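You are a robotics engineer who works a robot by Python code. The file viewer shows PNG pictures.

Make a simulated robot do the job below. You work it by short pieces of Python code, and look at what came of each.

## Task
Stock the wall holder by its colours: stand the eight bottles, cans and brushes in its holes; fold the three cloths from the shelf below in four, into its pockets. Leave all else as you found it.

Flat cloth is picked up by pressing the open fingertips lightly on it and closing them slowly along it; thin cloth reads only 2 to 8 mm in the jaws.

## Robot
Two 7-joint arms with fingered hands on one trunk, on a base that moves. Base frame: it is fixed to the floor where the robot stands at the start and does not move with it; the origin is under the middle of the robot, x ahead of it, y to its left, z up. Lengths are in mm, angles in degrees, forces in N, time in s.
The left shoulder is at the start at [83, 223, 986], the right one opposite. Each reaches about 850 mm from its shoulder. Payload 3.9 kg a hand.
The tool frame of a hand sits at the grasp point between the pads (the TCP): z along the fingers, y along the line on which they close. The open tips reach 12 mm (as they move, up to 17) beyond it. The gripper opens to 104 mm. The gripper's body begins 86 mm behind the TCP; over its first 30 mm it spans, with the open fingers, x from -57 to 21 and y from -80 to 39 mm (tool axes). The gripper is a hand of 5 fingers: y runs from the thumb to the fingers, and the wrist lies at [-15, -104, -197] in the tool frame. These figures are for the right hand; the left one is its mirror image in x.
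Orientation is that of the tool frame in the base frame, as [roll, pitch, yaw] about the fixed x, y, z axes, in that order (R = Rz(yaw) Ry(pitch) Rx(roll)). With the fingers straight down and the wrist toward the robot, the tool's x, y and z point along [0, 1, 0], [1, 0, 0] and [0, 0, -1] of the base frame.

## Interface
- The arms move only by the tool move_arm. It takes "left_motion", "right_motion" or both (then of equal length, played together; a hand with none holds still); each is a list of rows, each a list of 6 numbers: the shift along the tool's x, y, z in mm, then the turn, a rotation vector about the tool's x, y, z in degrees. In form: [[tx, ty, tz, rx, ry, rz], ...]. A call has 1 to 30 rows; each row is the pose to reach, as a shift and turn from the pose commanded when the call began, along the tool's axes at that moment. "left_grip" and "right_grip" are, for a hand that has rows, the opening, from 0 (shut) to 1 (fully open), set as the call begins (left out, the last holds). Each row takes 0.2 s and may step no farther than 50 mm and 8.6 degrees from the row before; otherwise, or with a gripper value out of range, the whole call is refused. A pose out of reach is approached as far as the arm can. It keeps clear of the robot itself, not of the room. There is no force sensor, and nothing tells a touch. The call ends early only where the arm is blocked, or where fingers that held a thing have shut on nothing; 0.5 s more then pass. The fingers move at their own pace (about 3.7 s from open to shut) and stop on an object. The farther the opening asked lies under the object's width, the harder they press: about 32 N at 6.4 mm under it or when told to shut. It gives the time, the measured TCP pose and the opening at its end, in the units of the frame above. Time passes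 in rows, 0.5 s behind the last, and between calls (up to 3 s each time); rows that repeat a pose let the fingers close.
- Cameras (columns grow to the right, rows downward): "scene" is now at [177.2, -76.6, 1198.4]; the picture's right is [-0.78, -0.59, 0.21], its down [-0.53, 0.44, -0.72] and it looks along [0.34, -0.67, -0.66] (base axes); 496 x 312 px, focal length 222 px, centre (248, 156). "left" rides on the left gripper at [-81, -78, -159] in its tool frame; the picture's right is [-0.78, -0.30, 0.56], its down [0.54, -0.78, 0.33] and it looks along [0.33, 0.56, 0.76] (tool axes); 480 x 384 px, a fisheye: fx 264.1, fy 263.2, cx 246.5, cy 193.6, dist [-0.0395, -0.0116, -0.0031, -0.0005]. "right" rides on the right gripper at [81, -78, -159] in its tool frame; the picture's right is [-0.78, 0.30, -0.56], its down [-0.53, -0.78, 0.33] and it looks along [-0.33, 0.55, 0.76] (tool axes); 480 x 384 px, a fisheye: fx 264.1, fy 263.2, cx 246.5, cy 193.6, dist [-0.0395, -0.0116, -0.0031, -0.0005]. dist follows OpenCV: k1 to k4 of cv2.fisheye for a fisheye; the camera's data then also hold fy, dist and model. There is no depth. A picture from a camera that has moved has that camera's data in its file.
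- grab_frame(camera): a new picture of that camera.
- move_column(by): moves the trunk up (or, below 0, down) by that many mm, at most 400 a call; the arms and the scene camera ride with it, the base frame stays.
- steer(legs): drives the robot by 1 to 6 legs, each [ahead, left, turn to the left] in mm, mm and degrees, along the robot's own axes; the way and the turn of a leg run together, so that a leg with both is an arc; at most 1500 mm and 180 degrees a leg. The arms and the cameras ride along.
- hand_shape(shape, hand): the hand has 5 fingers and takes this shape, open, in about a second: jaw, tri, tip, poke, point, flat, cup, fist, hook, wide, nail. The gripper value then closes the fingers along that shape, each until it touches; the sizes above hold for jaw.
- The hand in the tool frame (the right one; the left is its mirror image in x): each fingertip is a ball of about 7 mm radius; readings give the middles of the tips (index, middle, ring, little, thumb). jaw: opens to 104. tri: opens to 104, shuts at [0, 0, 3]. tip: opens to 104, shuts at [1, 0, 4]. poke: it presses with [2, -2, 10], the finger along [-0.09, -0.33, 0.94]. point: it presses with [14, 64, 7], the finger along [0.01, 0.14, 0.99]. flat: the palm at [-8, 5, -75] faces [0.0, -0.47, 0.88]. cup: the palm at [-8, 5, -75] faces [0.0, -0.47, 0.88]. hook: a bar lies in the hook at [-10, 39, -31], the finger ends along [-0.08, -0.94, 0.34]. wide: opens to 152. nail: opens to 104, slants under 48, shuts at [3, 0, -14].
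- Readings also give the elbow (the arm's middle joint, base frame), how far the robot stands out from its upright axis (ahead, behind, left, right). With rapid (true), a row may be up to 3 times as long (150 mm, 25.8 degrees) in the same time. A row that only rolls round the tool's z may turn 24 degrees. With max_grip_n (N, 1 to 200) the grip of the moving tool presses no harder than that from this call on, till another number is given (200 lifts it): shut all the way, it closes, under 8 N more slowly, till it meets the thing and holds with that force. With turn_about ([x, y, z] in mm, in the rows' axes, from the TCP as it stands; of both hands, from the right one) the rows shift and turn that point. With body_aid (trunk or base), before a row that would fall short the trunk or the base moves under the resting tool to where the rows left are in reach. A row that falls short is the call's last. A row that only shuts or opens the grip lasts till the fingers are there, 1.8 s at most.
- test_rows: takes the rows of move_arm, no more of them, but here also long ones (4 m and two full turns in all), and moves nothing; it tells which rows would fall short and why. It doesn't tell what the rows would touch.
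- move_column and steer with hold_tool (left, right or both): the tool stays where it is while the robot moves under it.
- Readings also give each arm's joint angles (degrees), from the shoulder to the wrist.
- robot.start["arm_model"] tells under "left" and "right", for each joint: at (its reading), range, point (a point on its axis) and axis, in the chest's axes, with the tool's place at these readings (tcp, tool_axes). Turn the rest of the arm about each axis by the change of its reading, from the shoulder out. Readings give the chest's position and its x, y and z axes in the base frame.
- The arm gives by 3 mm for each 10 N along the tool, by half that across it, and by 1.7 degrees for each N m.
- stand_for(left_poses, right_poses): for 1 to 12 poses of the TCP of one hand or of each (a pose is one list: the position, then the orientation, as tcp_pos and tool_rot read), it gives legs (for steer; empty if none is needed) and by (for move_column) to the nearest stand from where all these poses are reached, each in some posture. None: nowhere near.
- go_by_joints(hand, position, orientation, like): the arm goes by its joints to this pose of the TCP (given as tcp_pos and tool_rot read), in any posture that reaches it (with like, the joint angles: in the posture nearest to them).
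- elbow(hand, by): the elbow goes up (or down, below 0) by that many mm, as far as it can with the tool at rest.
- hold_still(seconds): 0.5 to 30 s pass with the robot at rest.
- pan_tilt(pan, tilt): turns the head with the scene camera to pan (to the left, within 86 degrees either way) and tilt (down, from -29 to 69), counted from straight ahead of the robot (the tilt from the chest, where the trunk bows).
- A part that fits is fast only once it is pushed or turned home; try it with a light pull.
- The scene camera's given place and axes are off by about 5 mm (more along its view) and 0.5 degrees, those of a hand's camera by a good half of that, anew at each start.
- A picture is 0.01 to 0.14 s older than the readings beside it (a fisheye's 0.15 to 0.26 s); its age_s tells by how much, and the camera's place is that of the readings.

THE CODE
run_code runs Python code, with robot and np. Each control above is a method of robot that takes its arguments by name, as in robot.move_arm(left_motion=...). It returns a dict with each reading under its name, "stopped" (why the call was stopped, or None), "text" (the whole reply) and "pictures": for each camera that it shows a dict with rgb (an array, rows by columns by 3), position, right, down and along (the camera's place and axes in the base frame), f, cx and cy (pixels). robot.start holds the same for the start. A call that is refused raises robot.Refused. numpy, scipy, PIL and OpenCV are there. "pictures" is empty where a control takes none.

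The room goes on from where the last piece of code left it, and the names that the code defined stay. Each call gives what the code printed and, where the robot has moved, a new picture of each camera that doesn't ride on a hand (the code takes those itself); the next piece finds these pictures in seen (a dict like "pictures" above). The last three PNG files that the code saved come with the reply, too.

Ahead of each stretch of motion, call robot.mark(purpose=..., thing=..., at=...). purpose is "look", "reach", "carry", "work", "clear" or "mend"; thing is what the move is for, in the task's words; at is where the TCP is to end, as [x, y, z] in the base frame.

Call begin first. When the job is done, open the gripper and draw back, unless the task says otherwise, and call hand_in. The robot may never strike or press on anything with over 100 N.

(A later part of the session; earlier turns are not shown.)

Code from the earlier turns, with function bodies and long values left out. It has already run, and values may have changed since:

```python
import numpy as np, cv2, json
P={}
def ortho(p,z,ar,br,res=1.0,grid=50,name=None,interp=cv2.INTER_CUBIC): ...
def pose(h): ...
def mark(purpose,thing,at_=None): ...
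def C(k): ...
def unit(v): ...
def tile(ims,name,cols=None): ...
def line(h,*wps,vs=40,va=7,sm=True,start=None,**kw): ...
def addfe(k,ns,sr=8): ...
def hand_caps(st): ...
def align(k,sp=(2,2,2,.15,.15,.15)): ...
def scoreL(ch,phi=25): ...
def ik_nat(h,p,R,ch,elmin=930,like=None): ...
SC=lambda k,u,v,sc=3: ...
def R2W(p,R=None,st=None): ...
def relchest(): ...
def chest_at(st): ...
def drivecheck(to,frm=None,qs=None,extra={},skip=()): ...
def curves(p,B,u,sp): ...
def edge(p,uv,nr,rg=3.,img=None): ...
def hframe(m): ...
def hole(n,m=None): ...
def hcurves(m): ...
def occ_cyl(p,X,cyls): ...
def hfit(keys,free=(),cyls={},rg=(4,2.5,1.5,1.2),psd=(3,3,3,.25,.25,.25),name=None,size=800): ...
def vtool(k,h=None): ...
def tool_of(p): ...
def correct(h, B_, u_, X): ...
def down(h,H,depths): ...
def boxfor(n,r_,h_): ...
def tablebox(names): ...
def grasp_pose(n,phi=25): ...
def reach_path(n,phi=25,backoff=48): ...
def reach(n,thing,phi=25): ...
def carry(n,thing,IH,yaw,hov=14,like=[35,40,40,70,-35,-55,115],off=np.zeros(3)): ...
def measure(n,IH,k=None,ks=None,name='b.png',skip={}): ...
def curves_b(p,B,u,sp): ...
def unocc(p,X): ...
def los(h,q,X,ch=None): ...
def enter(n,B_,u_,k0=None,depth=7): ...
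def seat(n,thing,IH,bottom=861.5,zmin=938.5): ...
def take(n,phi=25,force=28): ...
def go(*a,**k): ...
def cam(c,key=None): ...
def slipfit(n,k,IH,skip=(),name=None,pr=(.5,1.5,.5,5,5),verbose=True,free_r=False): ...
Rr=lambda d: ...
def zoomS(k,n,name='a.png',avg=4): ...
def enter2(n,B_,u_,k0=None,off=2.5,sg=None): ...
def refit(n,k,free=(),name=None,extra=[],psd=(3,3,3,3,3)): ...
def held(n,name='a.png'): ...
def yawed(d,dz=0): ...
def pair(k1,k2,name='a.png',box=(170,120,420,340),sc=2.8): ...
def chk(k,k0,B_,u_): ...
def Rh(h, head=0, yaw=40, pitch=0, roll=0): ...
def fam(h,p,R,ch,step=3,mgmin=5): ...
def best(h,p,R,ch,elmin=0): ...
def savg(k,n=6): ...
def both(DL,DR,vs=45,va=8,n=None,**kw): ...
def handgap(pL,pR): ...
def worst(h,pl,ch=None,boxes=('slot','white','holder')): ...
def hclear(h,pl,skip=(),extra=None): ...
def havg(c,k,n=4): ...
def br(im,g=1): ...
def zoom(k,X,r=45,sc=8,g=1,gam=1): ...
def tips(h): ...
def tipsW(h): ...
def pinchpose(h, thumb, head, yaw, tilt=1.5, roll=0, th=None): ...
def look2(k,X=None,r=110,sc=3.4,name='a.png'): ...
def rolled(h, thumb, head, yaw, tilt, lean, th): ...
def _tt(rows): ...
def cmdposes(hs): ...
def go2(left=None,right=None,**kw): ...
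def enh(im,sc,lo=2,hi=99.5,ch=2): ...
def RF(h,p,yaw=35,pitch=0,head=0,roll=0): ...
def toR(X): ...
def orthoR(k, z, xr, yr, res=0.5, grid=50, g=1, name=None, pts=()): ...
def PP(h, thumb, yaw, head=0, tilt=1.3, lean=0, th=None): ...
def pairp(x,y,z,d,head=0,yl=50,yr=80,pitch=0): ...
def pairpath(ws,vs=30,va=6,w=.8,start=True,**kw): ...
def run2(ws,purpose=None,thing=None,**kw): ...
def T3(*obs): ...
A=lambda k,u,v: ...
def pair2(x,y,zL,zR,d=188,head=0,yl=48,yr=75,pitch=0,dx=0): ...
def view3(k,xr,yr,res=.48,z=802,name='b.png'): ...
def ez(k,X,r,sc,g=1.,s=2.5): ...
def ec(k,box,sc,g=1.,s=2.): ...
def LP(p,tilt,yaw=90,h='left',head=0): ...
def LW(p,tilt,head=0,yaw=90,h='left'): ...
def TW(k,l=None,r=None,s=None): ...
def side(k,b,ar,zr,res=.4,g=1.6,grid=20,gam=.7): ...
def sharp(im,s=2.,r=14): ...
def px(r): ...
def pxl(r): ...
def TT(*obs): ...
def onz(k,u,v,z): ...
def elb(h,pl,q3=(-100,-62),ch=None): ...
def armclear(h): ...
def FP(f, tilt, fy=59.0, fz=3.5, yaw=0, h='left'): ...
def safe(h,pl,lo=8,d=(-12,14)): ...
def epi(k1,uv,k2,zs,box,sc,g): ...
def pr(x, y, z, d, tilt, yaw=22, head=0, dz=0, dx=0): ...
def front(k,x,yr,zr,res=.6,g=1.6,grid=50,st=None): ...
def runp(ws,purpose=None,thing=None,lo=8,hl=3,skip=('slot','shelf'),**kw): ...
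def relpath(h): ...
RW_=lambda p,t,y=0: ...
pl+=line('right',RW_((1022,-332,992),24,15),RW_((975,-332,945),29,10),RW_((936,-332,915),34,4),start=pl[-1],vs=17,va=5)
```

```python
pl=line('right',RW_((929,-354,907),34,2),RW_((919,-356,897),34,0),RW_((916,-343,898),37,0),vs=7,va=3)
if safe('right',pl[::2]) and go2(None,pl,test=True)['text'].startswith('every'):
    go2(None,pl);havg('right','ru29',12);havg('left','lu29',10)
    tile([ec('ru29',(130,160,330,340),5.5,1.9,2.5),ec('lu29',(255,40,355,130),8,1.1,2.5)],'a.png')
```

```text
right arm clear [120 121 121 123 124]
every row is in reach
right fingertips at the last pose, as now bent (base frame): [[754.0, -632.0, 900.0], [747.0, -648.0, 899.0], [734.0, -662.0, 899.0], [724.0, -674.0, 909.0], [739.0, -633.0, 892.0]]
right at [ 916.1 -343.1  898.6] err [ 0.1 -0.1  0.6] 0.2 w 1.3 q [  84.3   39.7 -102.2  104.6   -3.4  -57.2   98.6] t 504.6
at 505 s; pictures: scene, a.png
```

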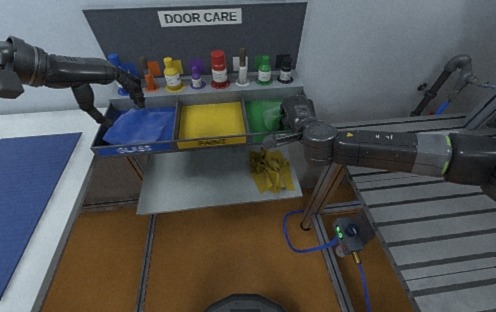

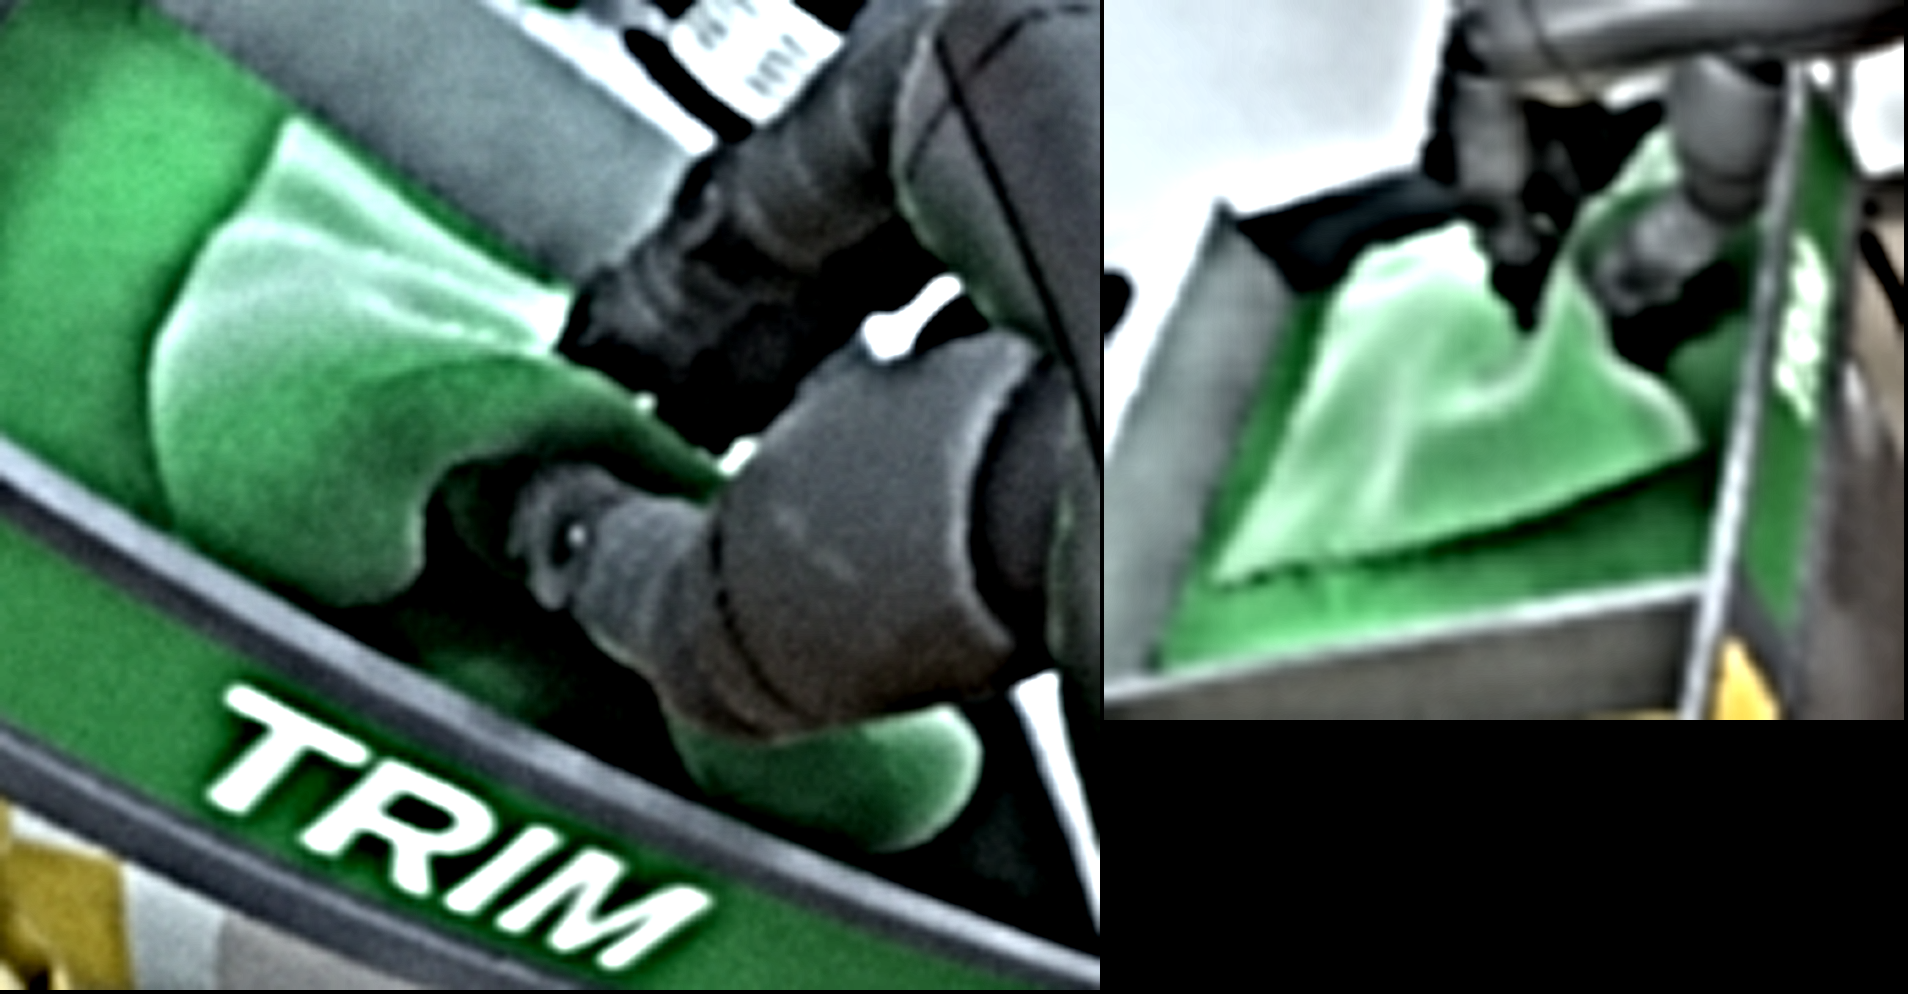

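```python
pp,RR=pose('right')
pl=[(pp+np.array(d,float),RR) for d in [(0,1,2),(0,2,5),(0,3,8),(0,4,11),(-1,5,15),(-4,5,22),(-10,5,32)]]
pl+=line('right',RW_((868,-335,975),36,0),RW_((795,-345,995),26,0),start=pl[-1],vs=30,va=6)
if safe('right',pl[::3]) and go2(None,pl,test=True)['text'].startswith('every'):
    mark('clear','green cloth',pl[-1][0]);go2(None,pl,rg=.53)
    look2('u30');savg('u30',10);havg('right','ru30',8)
    tile([br(ortho(C(k),865,(840,1080),(-460,-210),.5),g) for k,g in(('u30',1.7),('lu30',1.1),('ru30',1.7))],'b.png',3)
```

```text
right arm clear [125 130 151 213 265]
every row is in reach
right fingertips at the last pose, as now bent (base frame): [[639.0, -592.0, 995.0], [632.0, -609.0, 995.0], [619.0, -622.0, 996.0], [611.0, -635.0, 1007.0], [623.0, -593.0, 990.0]]
right at [ 794.4 -344.7  995.7] err [-0.6  0.3  0.7] 0.2 w 55.6 q [100.4  51.3 -97.6 131.8  27.7 -72.2  86.3] t 507.8
left [ 813.4   39.2 1040.3] w 55.6 [[-6.6, 35.8, 4.5], [10.6, 34.7, 3.9], [-0.2, -36.0, 3.3]] tipz [1042.1 1042.5 1030.7]
right [ 794.3 -344.3  995.1] w 55.6 [[5.5, 34.7, 4.0], [-11.1, 34.3, 3.7], [-0.2, -36.8, 3.7]] tipz [1006.8 1006.9  975.6]
at 508 s; pictures: scene, a.png, b.png
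```

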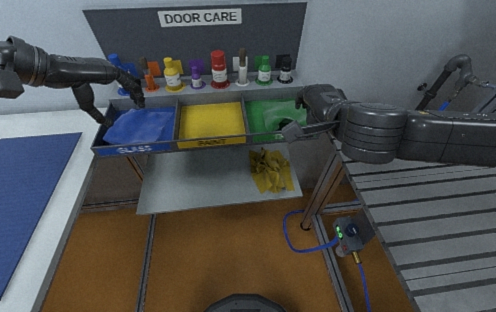

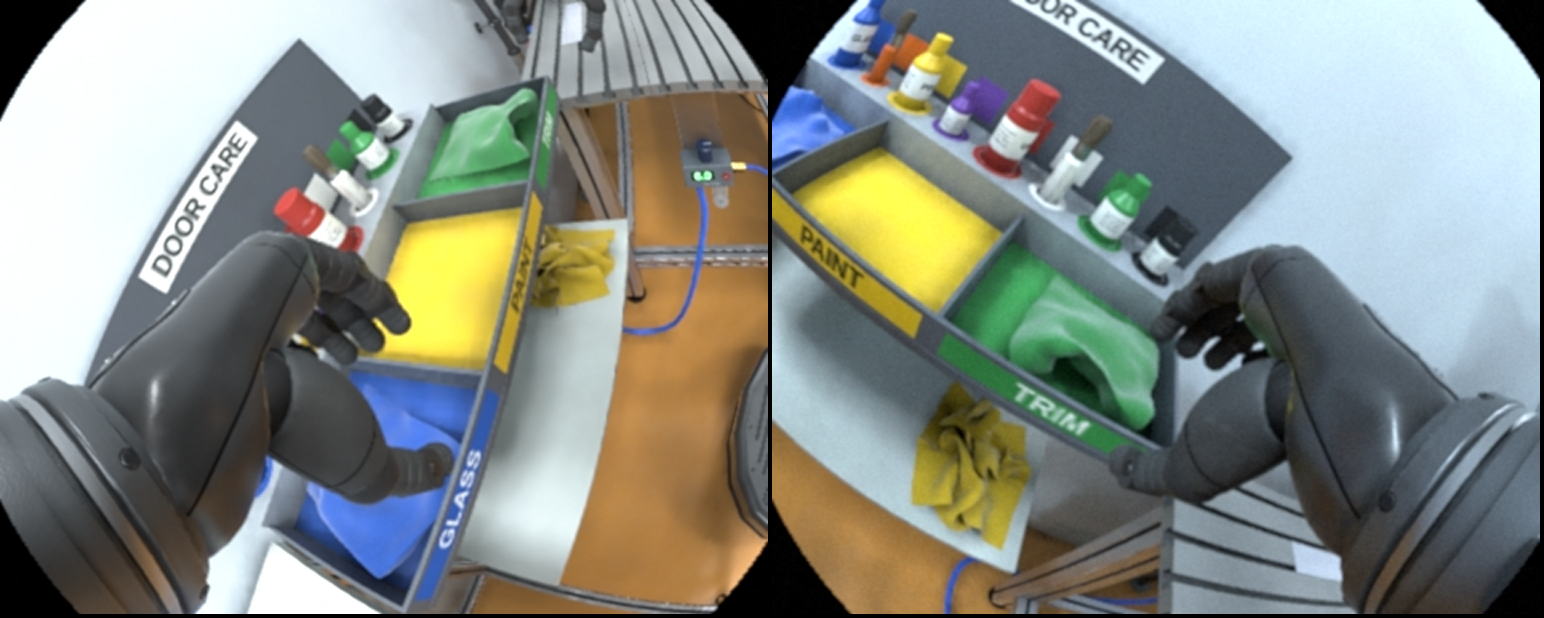

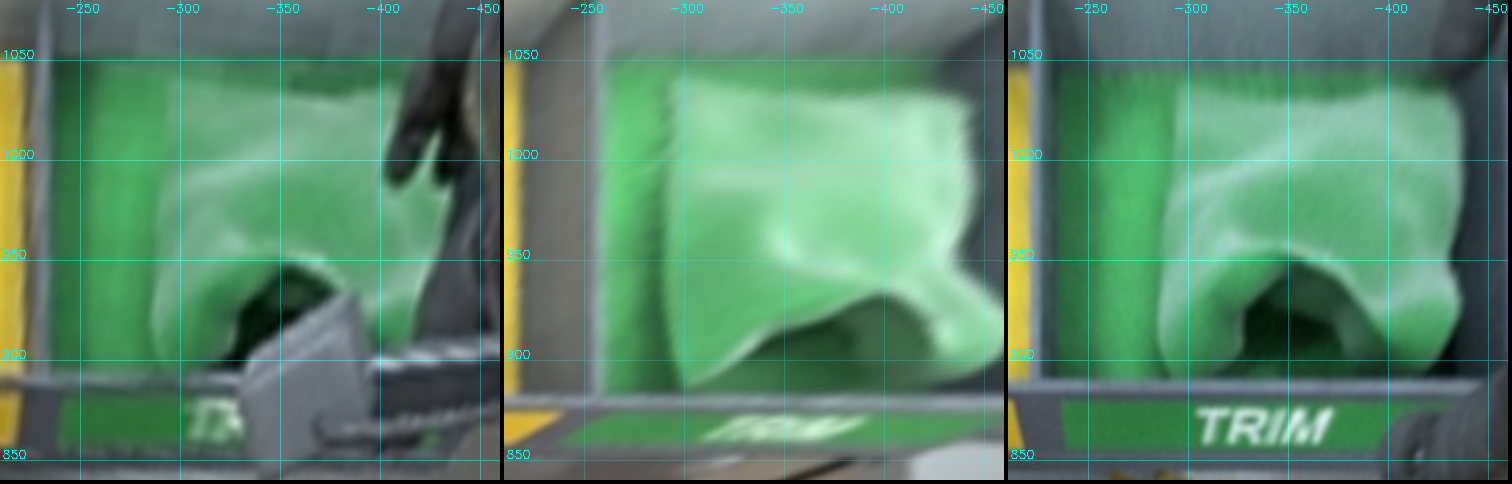

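```python
havg('right','ru30',16);havg('left','lu30',12)
tile([ec('ru30',(125,155,265,295),7,1.8,2),ec('lu30',(255,40,355,130),9,1.1,2)],'a.png')
```

```text
at 508 s; pictures: a.png
```

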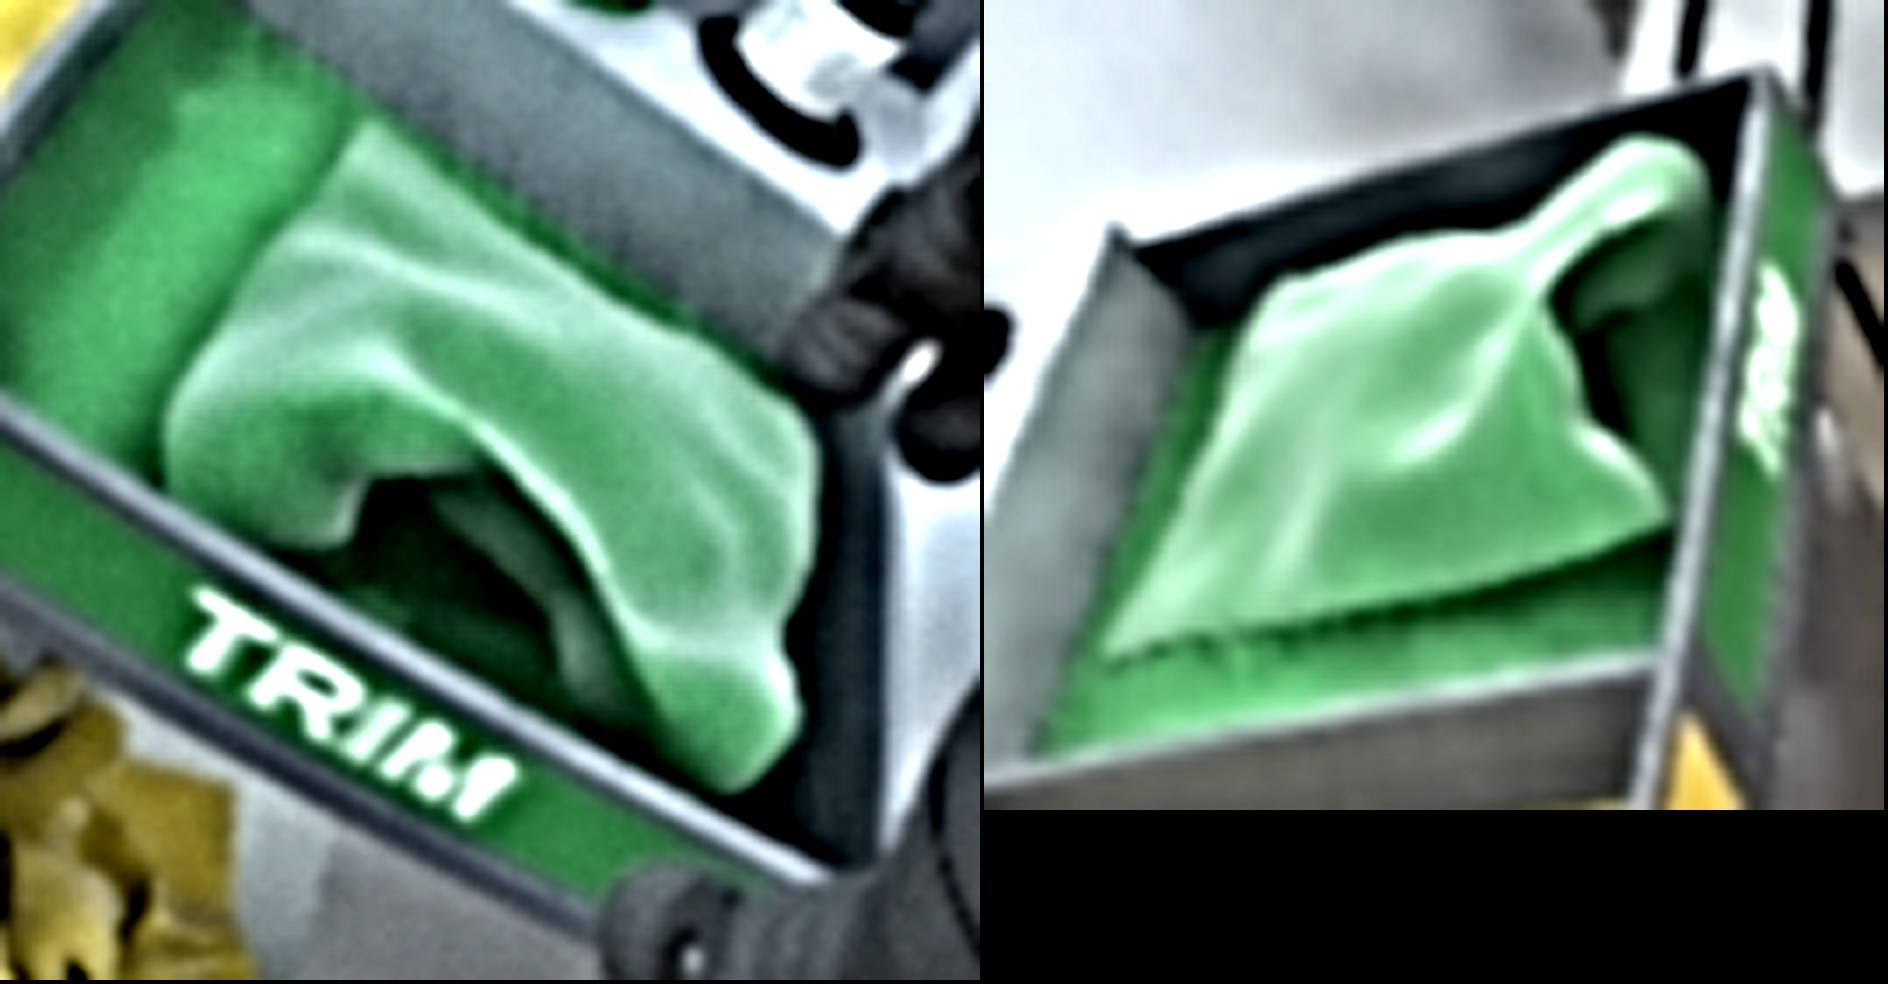

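```python
ws=[RW_((860,-325,985),16,45),RW_((905,-304,935),9,82),RW_((908,-304,895),8,86)]
pl=line('right',*ws,vs=22,va=7)
pA=line('right',RW_((908,-303,870.5),8,86),start=pl[-1],vs=8);pB=line('right',RW_((908,-268,870.5),8,86),start=pA[-1],vs=8)
allp=pl+pA+pB;print(len(pl),handgap([pose('left')]*len(allp),allp).min(),hclear('right',allp,skip=('holder',)).min())
if safe('right',allp[::3]) and go2(None,allp,test=True)['text'].startswith('every'):
    mark('work','green cloth',pB[-1][0]);go2(None,pl,rg=0,max_grip_n=5);print(tips('right'))
    go2(None,pA+pB);print(tipsW('right'))
    havg('right','ru31',10);havg('left','lu31',8)
    tile([ec('ru31',(130,160,350,370),4.5,1.9,2),ec('lu31',(255,40,355,140),8,1.1,2)],'a.png')
```

```text
16 252 96
right arm clear [268 254 223 189 161 131 116 106 106 106]
every row is in reach
right fingertips at the last pose, as now bent (base frame): [[770.0, -527.0, 871.0], [786.0, -534.0, 871.0], [800.0, -541.0, 875.0], [814.0, -547.0, 887.0], [747.0, -594.0, 862.0]]
right at [ 907.9 -303.5  893.9] err [-0.1  0.5 -1.1] 0.2 w 0.0 q [ 88.9  19.5 -89.2  43.9 131.3 -72.4 -78.2] t 511.5
[[  6.3   2.1   3.7]
 [-11.4   3.2   2.9]
 [ -1.3  -5.9   2.9]]
right at [ 909.4 -269.4  875.2] err [ 1.4 -1.4  4.7] 0.2 w 0.0 q [ 86.6  16.1 -88.   43.4 128.8 -69.2 -76.7] t 514.3
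[[ 904.5 -264.9  871.3]
 [ 920.4 -267.6  871.1]
 [ 909.6 -274.5  872.3]]
at 514 s; pictures: scene, a.png
```

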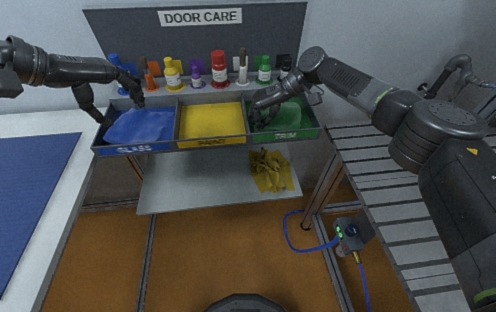

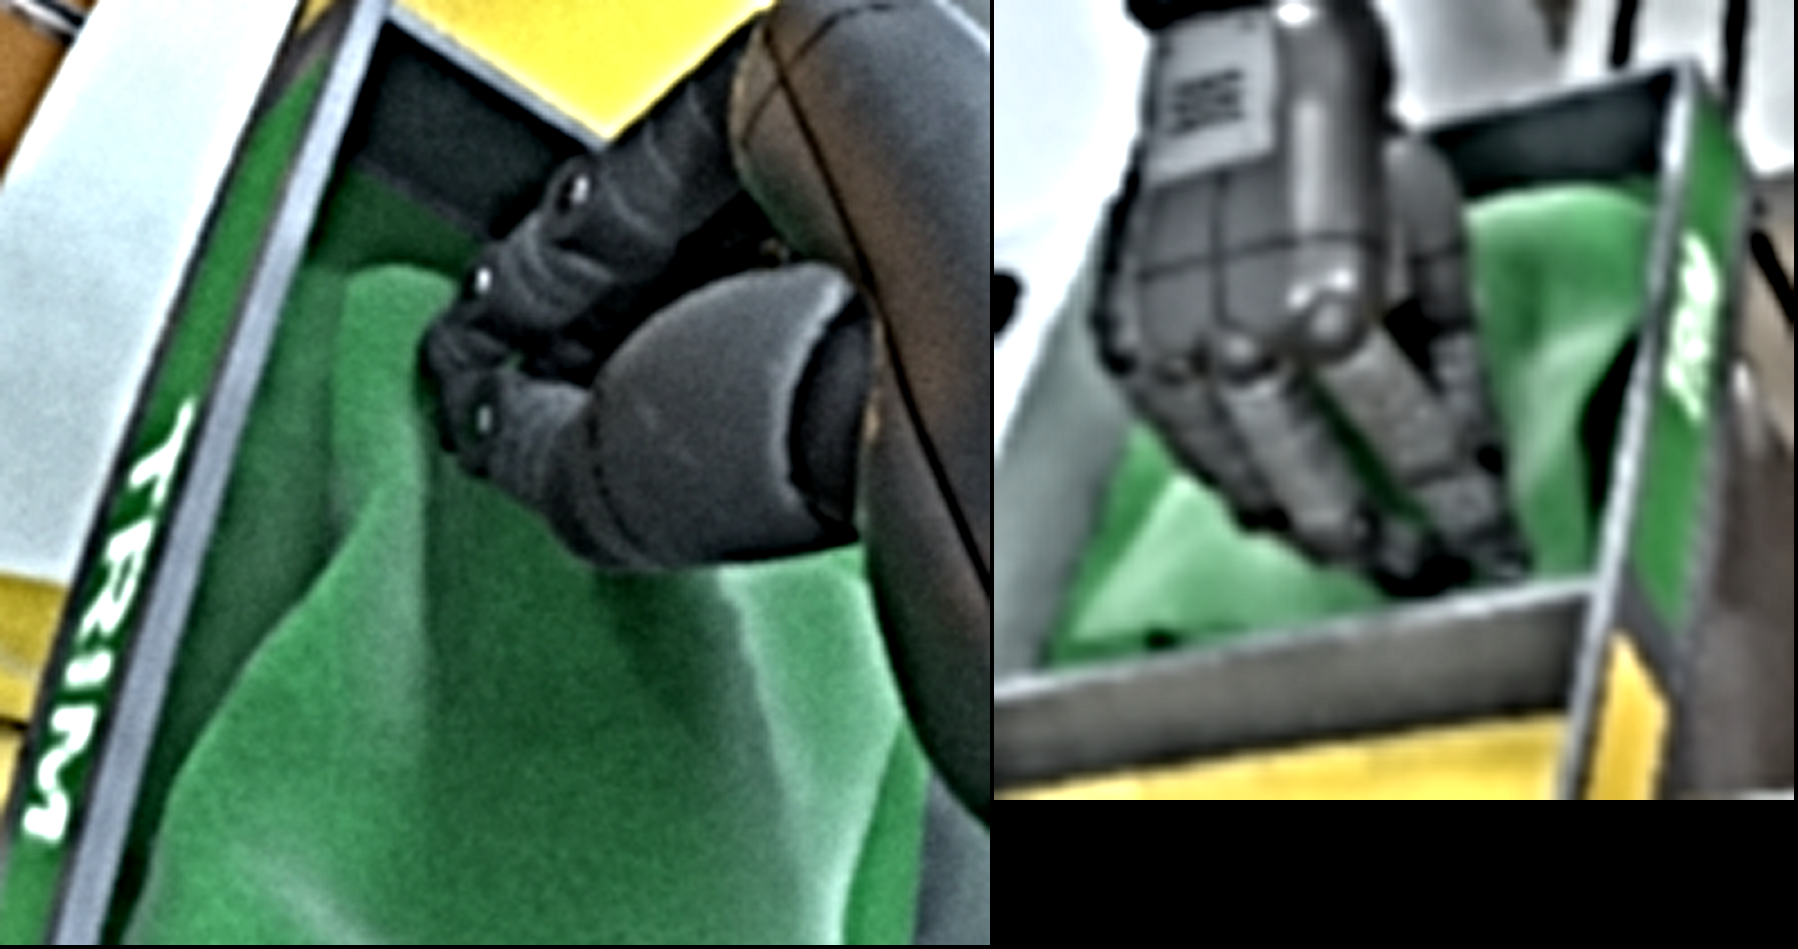

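```python
pl=line('right',RW_((908,-272,900),8,86),RW_((900,-325,950),8,80),vs=18,va=6)
mark('clear','green cloth',pl[-1][0]);go2(None,pl)
havg('right','ru32',10);havg('left','lu32',8);savg('u32',10)
tile([cv2.resize(br(P['ru32']['rgb'],1.8),None,fx=2,fy=2,interpolation=cv2.INTER_CUBIC),ec('lu32',(245,40,355,140),8,1.1,2)],'a.png')
tile([br(ortho(C(k),865,(840,1080),(-460,-210),.5),g) for k,g in(('u32',1.7),('lu32',1.1),('ru32',1.7))],'b.png',3)
```

```text
right at [ 900.2 -325.4  949.9] err [ 0.2 -0.4 -0.1] 0.2 w 0.0 q [ 93.7  27.  -88.   54.7 129.1 -70.1 -67.3] t 516.3
at 516 s; pictures: scene, a.png, b.png
```

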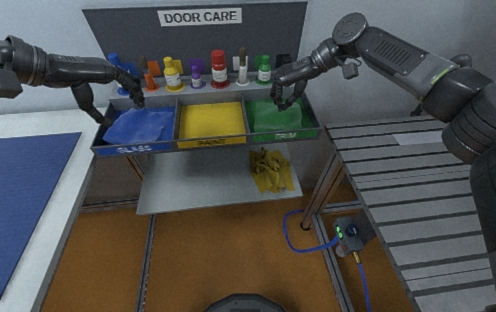

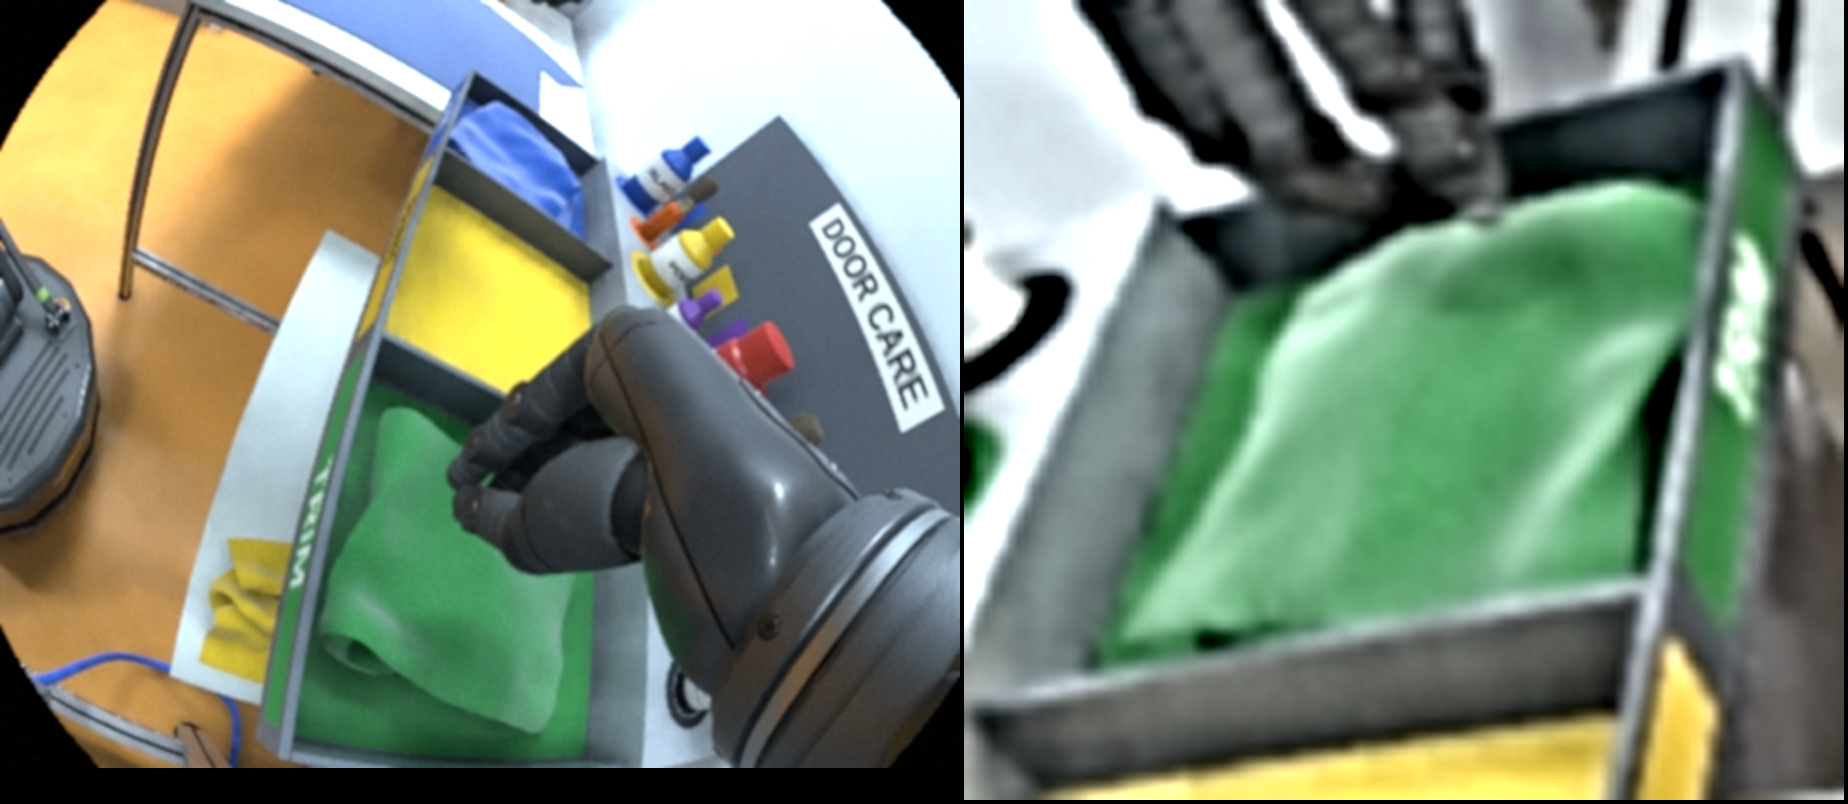

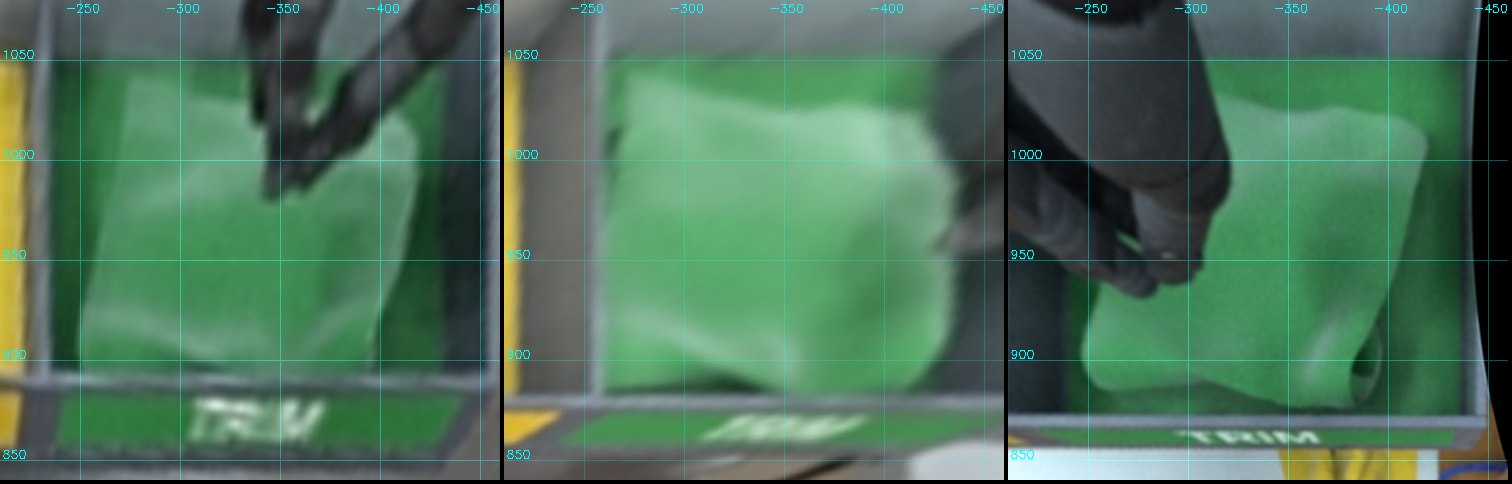

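```python
pl=line('right',RW_((901,-368,925),8,82),RW_((901,-374,875),8,82),vs=14,va=6);pl+=[pl[-1]]*2
p2=line('right',RW_((901,-374,925),8,82),RW_((870,-362,975),15,50),RW_((795,-350,992),28,0),start=pl[-1],vs=28,va=7.5)
allp=pl+p2
if safe('right',allp[::3]) and go2(None,allp,test=True)['text'].startswith('every'):
    mark('work','green cloth',pl[-1][0]);go2(None,pl);mark('clear','green cloth',p2[-1][0]);go2(None,p2,rg=.53)
    look2('u33');havg('right','ru33',14);havg('left','lu33',10);savg('u33',12)
    tile([ec('ru33',(125,155,265,295),5,1.8,2),ec('lu33',(255,40,355,130),7,1.1,2)],'b.png')
    tile([sharp(br(ortho(C(k),565,(800,1110),(-460,-220),.45),g)) for k,g in(('u33',2),('ru33',1.8),('lu33',1.1))],'c.png',3)
```

```text
right arm clear [184 170 139 122 130 180 205 232 239 233]
every row is in reach
right fingertips at the last pose, as now bent (base frame): [[635.0, -597.0, 990.0], [628.0, -613.0, 990.0], [621.0, -627.0, 994.0], [613.0, -640.0, 1005.0], [624.0, -601.0, 987.0]]
right at [ 901.1 -374.2  876.2] err [ 0.1 -0.2  1.2] 0.4 w 0.0 q [ 86.2  26.9 -86.9  45.1 129.7 -73.  -80.5] t 518.8
right at [ 794.5 -350.3  992.4] err [-0.5 -0.3  0.4] 0.2 w 54.6 q [ 100.9   52.4 -100.5  132.6   23.6  -71.    88.6] t 522.5
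left [ 813.4   39.3 1040.4] w 55.6 [[-6.6, 35.8, 4.5], [10.6, 34.7, 3.9], [-0.2, -36.0, 3.3]] tipz [1042.2 1042.6 1030.9]
right [ 794.5 -349.9  991.9] w 54.6 [[6.2, 34.8, 4.2], [-11.1, 35.5, 4.2], [0.8, -36.1, 3.0]] tipz [1004.6 1004.8  972.3]
at 523 s; pictures: scene, a.png, b.png, c.png
```

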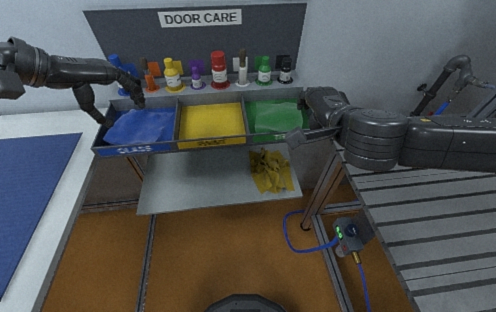

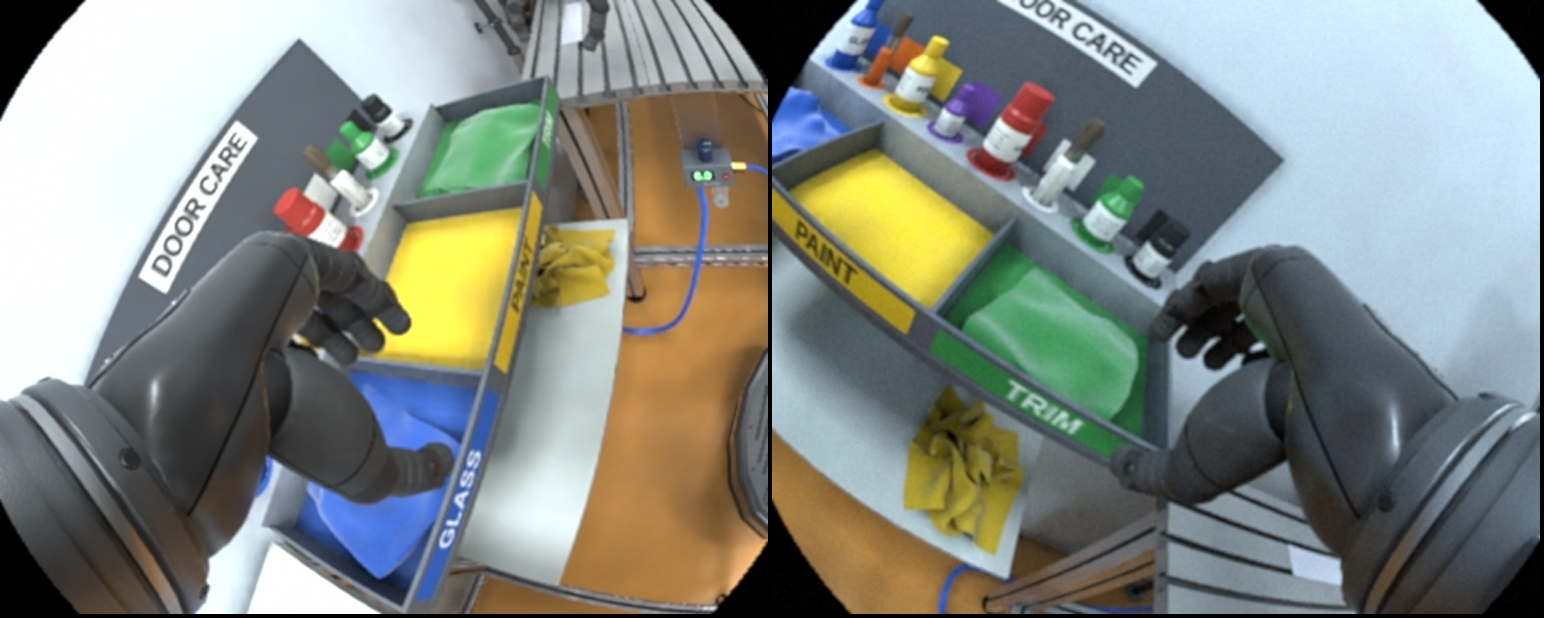

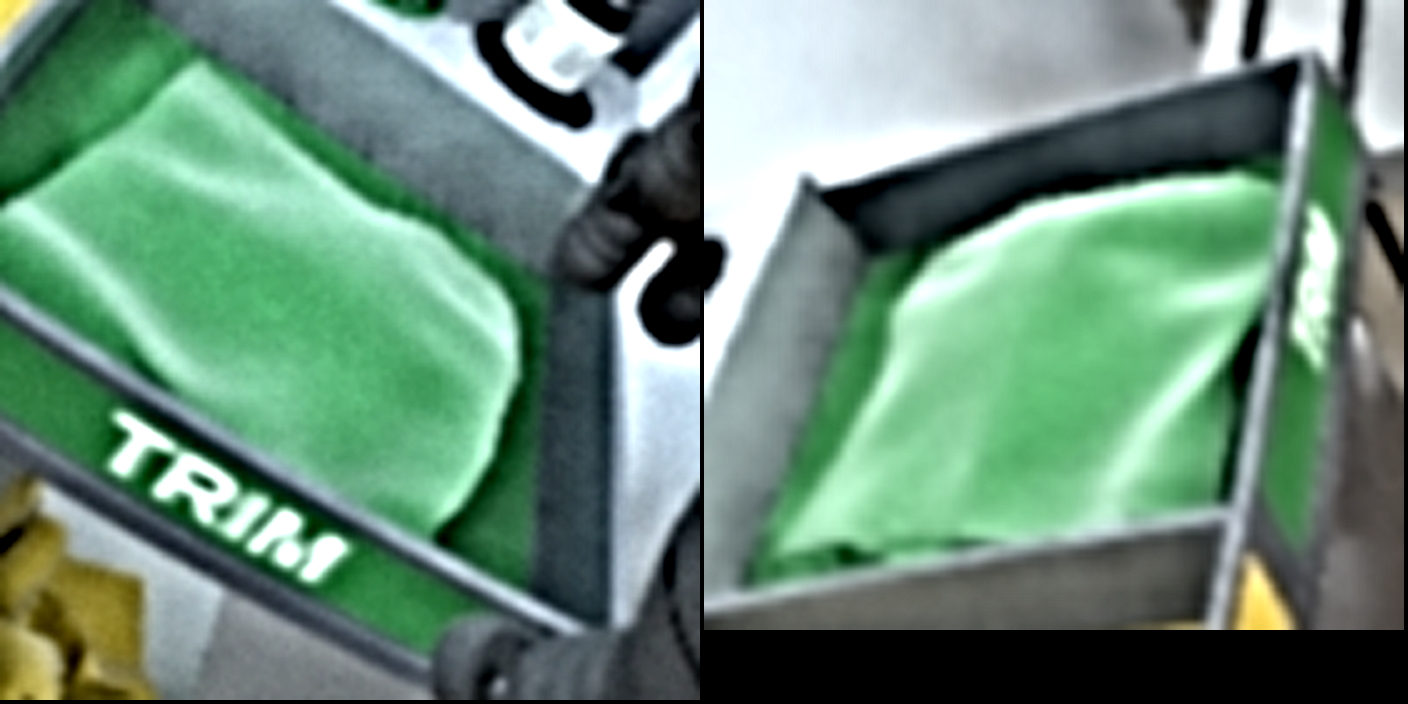

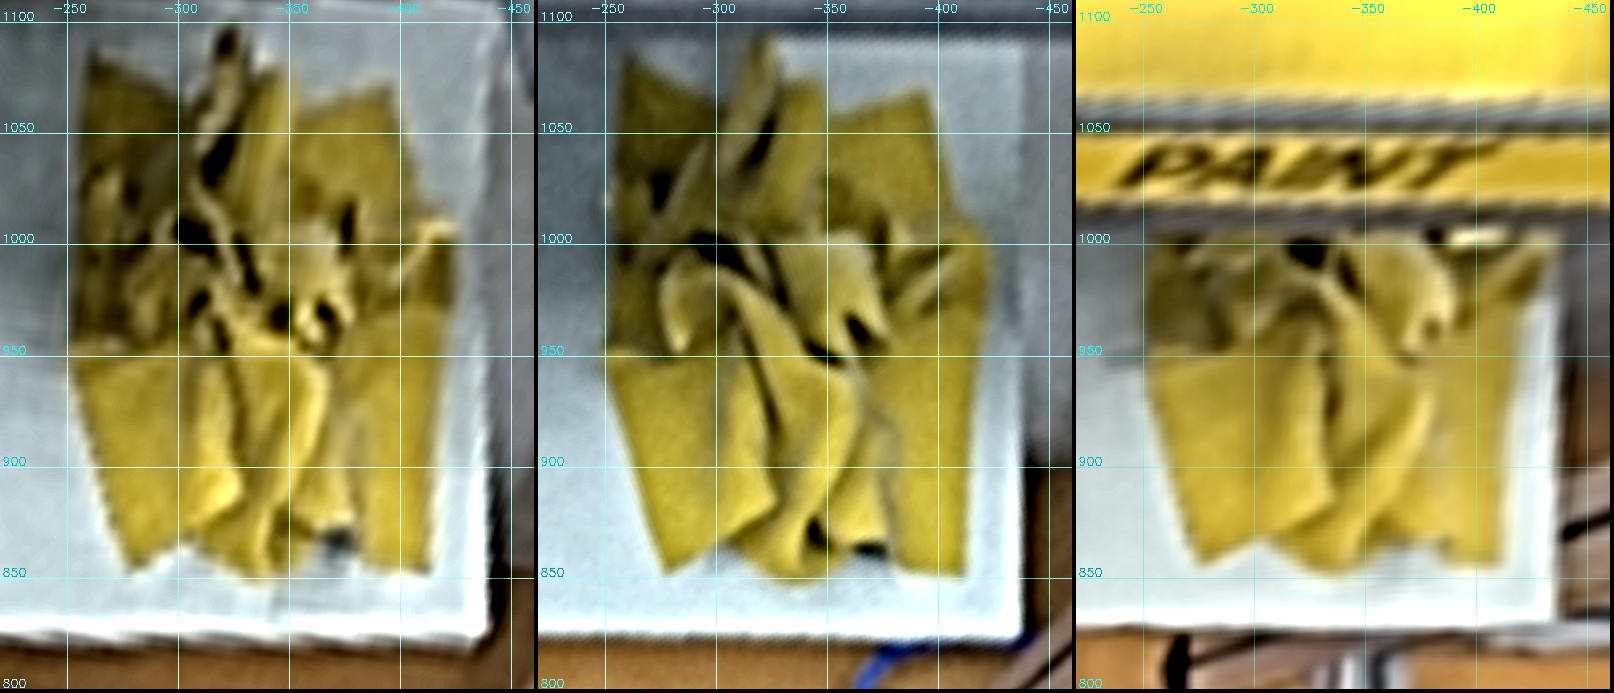

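```python
YW=18
fA=FP((903,-284,596),20,58.2,3.9,yaw=YW)
pl=line('left',LW((772,-30,900),14,0,32),LW((775,-170,700),18,0,24),LW((815,-250,612),20,0,YW),fA,vs=45,va=8)
print(len(pl),hclear('left',pl,skip=('shelf',)).min(),handgap(pl,[pose('right')]*len(pl)).min());print([(x[0]+x[1]@np.array([0,-60,2.])).round() for x in pl[-4:]])
if safe('left',pl,d=(-5,25)) and hclear('left',pl,skip=('shelf',)).min()>10 and go2(pl,None,test=True)['text'].startswith('every'):
    mark('reach','yellow cloth',fA[0]);go2(pl,None,lg=1);print(armclear('left'),tipsW('left'))
    look2('u34');savg('u34')
    tile([sharp(br(ortho(C(k),563,(800,1010),(-440,-200),.4),g)) for k,g in(('lu34',1.2),('ru34',1.8))],'b.png',3)
```

```text
16 39 151
[array([ 759., -221.,  601.]), array([ 777., -239.,  577.]), array([ 790., -248.,  563.]), array([ 796., -252.,  557.])]
left arm clear [281 262 240 224 208 192 179 163 122 110  93 108 123 148 145 143]
every row is in reach
left fingertips at the last pose, as now bent (base frame): [[728.0, -569.0, 588.0], [738.0, -555.0, 588.0], [748.0, -542.0, 591.0], [756.0, -528.0, 604.0], [679.0, -523.0, 565.0]]
left at [ 848.9 -269.4  579.6] err [-0.  -0.3 -0.2] 0.2 w 98.0 q [  55.3    1.  -110.7   54.3  -11.6  -47.9  111.9] t 527.0
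[176, 170, 163, 155, 148, 143] [[ 898.9 -291.9  595.7]
 [ 906.4 -276.5  596.3]
 [ 795.7 -251.7  558. ]]
left [ 848.2 -269.6  579.8] w 98.0 [[-5.9, 56.7, 3.4], [11.0, 59.1, 3.7], [0.3, -60.1, 1.2]] tipz [595.9 596.5 558.2]
right [ 794.9 -351.3  991.2] w 54.6 [[6.2, 34.8, 4.2], [-11.1, 35.5, 4.2], [0.8, -36.1, 3.0]] tipz [1003.9 1004.1  971.6]
at 539 s; pictures: scene, a.png, b.png
```

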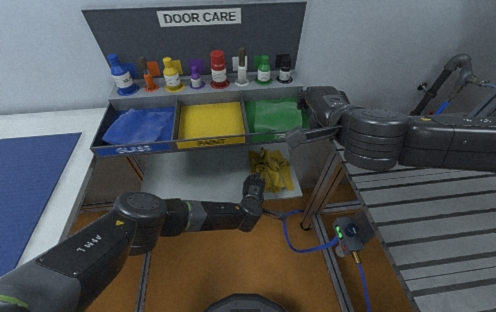

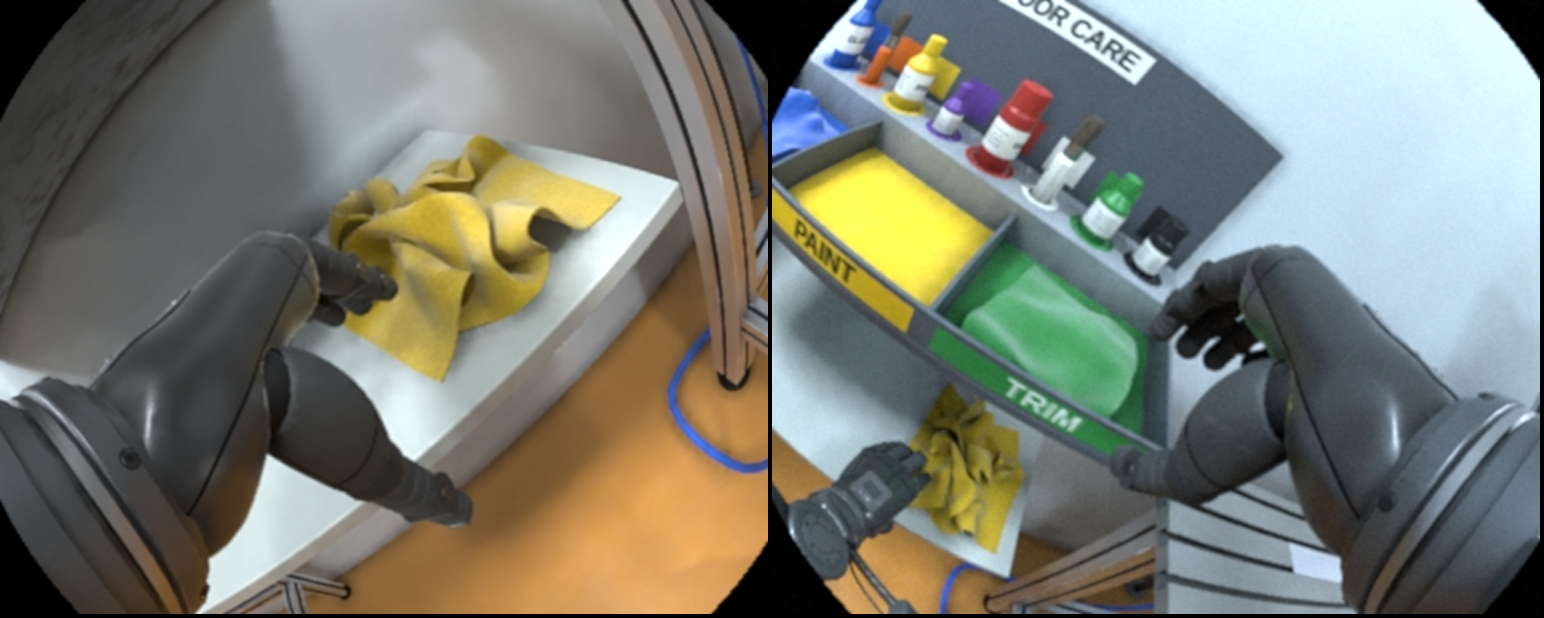

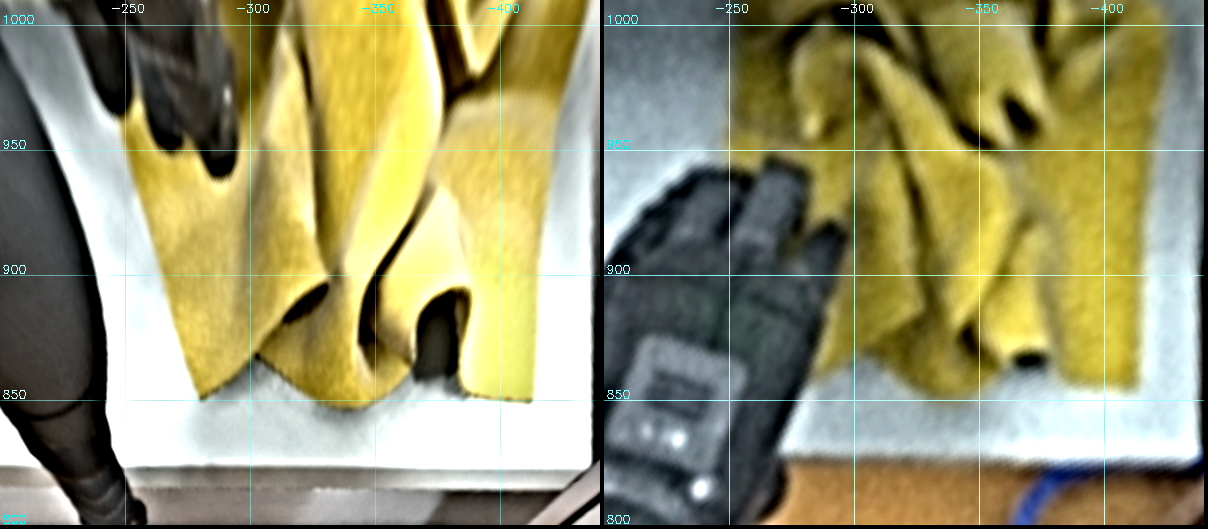

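```python
fB=FP((903,-284,564.8),20,58.,3.6,yaw=YW);pA=line('left',fB,vs=10)
pl=[];n=9
for i in range(n+2):
    u=min(1,(i+1)/n);s_=u*u*(3-2*u)*.4+u*.6;sp=max(118-5.6*(i+1),71.)
    pl.append(FP((903-57*s_,-284+35*s_,565.),20+22*u,sp/2,3.8,yaw=YW))
    print((pl[-1][0]+pl[-1][1]@np.array([0,-sp/2,2.])).round(),end='')
print()
if safe('left',pA[-1:]+pl[::3]) and go2(pA+pl,None,test=True)['text'].startswith('every'):
    go2(pA,None);mark('work','yellow cloth',pl[-1][0]);go2(pl,None,lg=.53);print(tipsW('left'),armclear('left'))
    look2('u35');savg('u35')
    tile([ec('lu35',(170,110,400,340),3.8,1.2,1),sharp(br(ortho(C('ru35'),563,(760,1110),(-470,-170),.42),1.8))],'b.png',3)
```

```text
[ 798. -251.  524.][ 799. -250.  522.][ 799. -248.  520.][ 798. -245.  519.][ 797. -243.  519.][ 796. -240.  518.][ 795. -238.  519.][ 795. -236.  520.][ 794. -235.  519.][ 794. -235.  519.][ 794. -235.  519.]
left arm clear [157 165 189 179 184]
every row is in reach
left fingertips at the last pose, as now bent (base frame): [[716.0, -539.0, 580.0], [729.0, -527.0, 581.0], [737.0, -513.0, 584.0], [735.0, -492.0, 597.0], [651.0, -480.0, 503.0]]
left at [ 849.4 -269.5  550.3] err [ 0.2 -0.4  2. ] 0.3 w 97.8 q [  49.9   -2.6 -107.    43.2  -18.6  -42.2  114. ] t 546.0
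left at [ 818.4 -242.2  545.4] err [0.7 0.2 1.3] 0.4 w 55.9 q [  38.9   -2.3 -110.1   36.9  -54.3  -59.6  141.4] t 549.2
[[ 845.3 -257.3  567.1]
 [ 850.7 -241.5  567.8]
 [ 794.4 -234.2  520.8]] [189, 216, 240, 239, 244, 267]
left [ 817.7 -242.1  545.8] w 55.9 [[-5.9, 37.0, 4.3], [10.8, 37.6, 4.0], [0.0, -35.3, 1.2]] tipz [567.5 568.2 521.1]
right [ 794.5 -351.3  991.5] w 54.6 [[6.2, 34.8, 4.2], [-11.1, 35.5, 4.2], [0.8, -36.1, 3.0]] tipz [1004.1 1004.4  971.9]
at 549 s; pictures: scene, a.png, b.png
```

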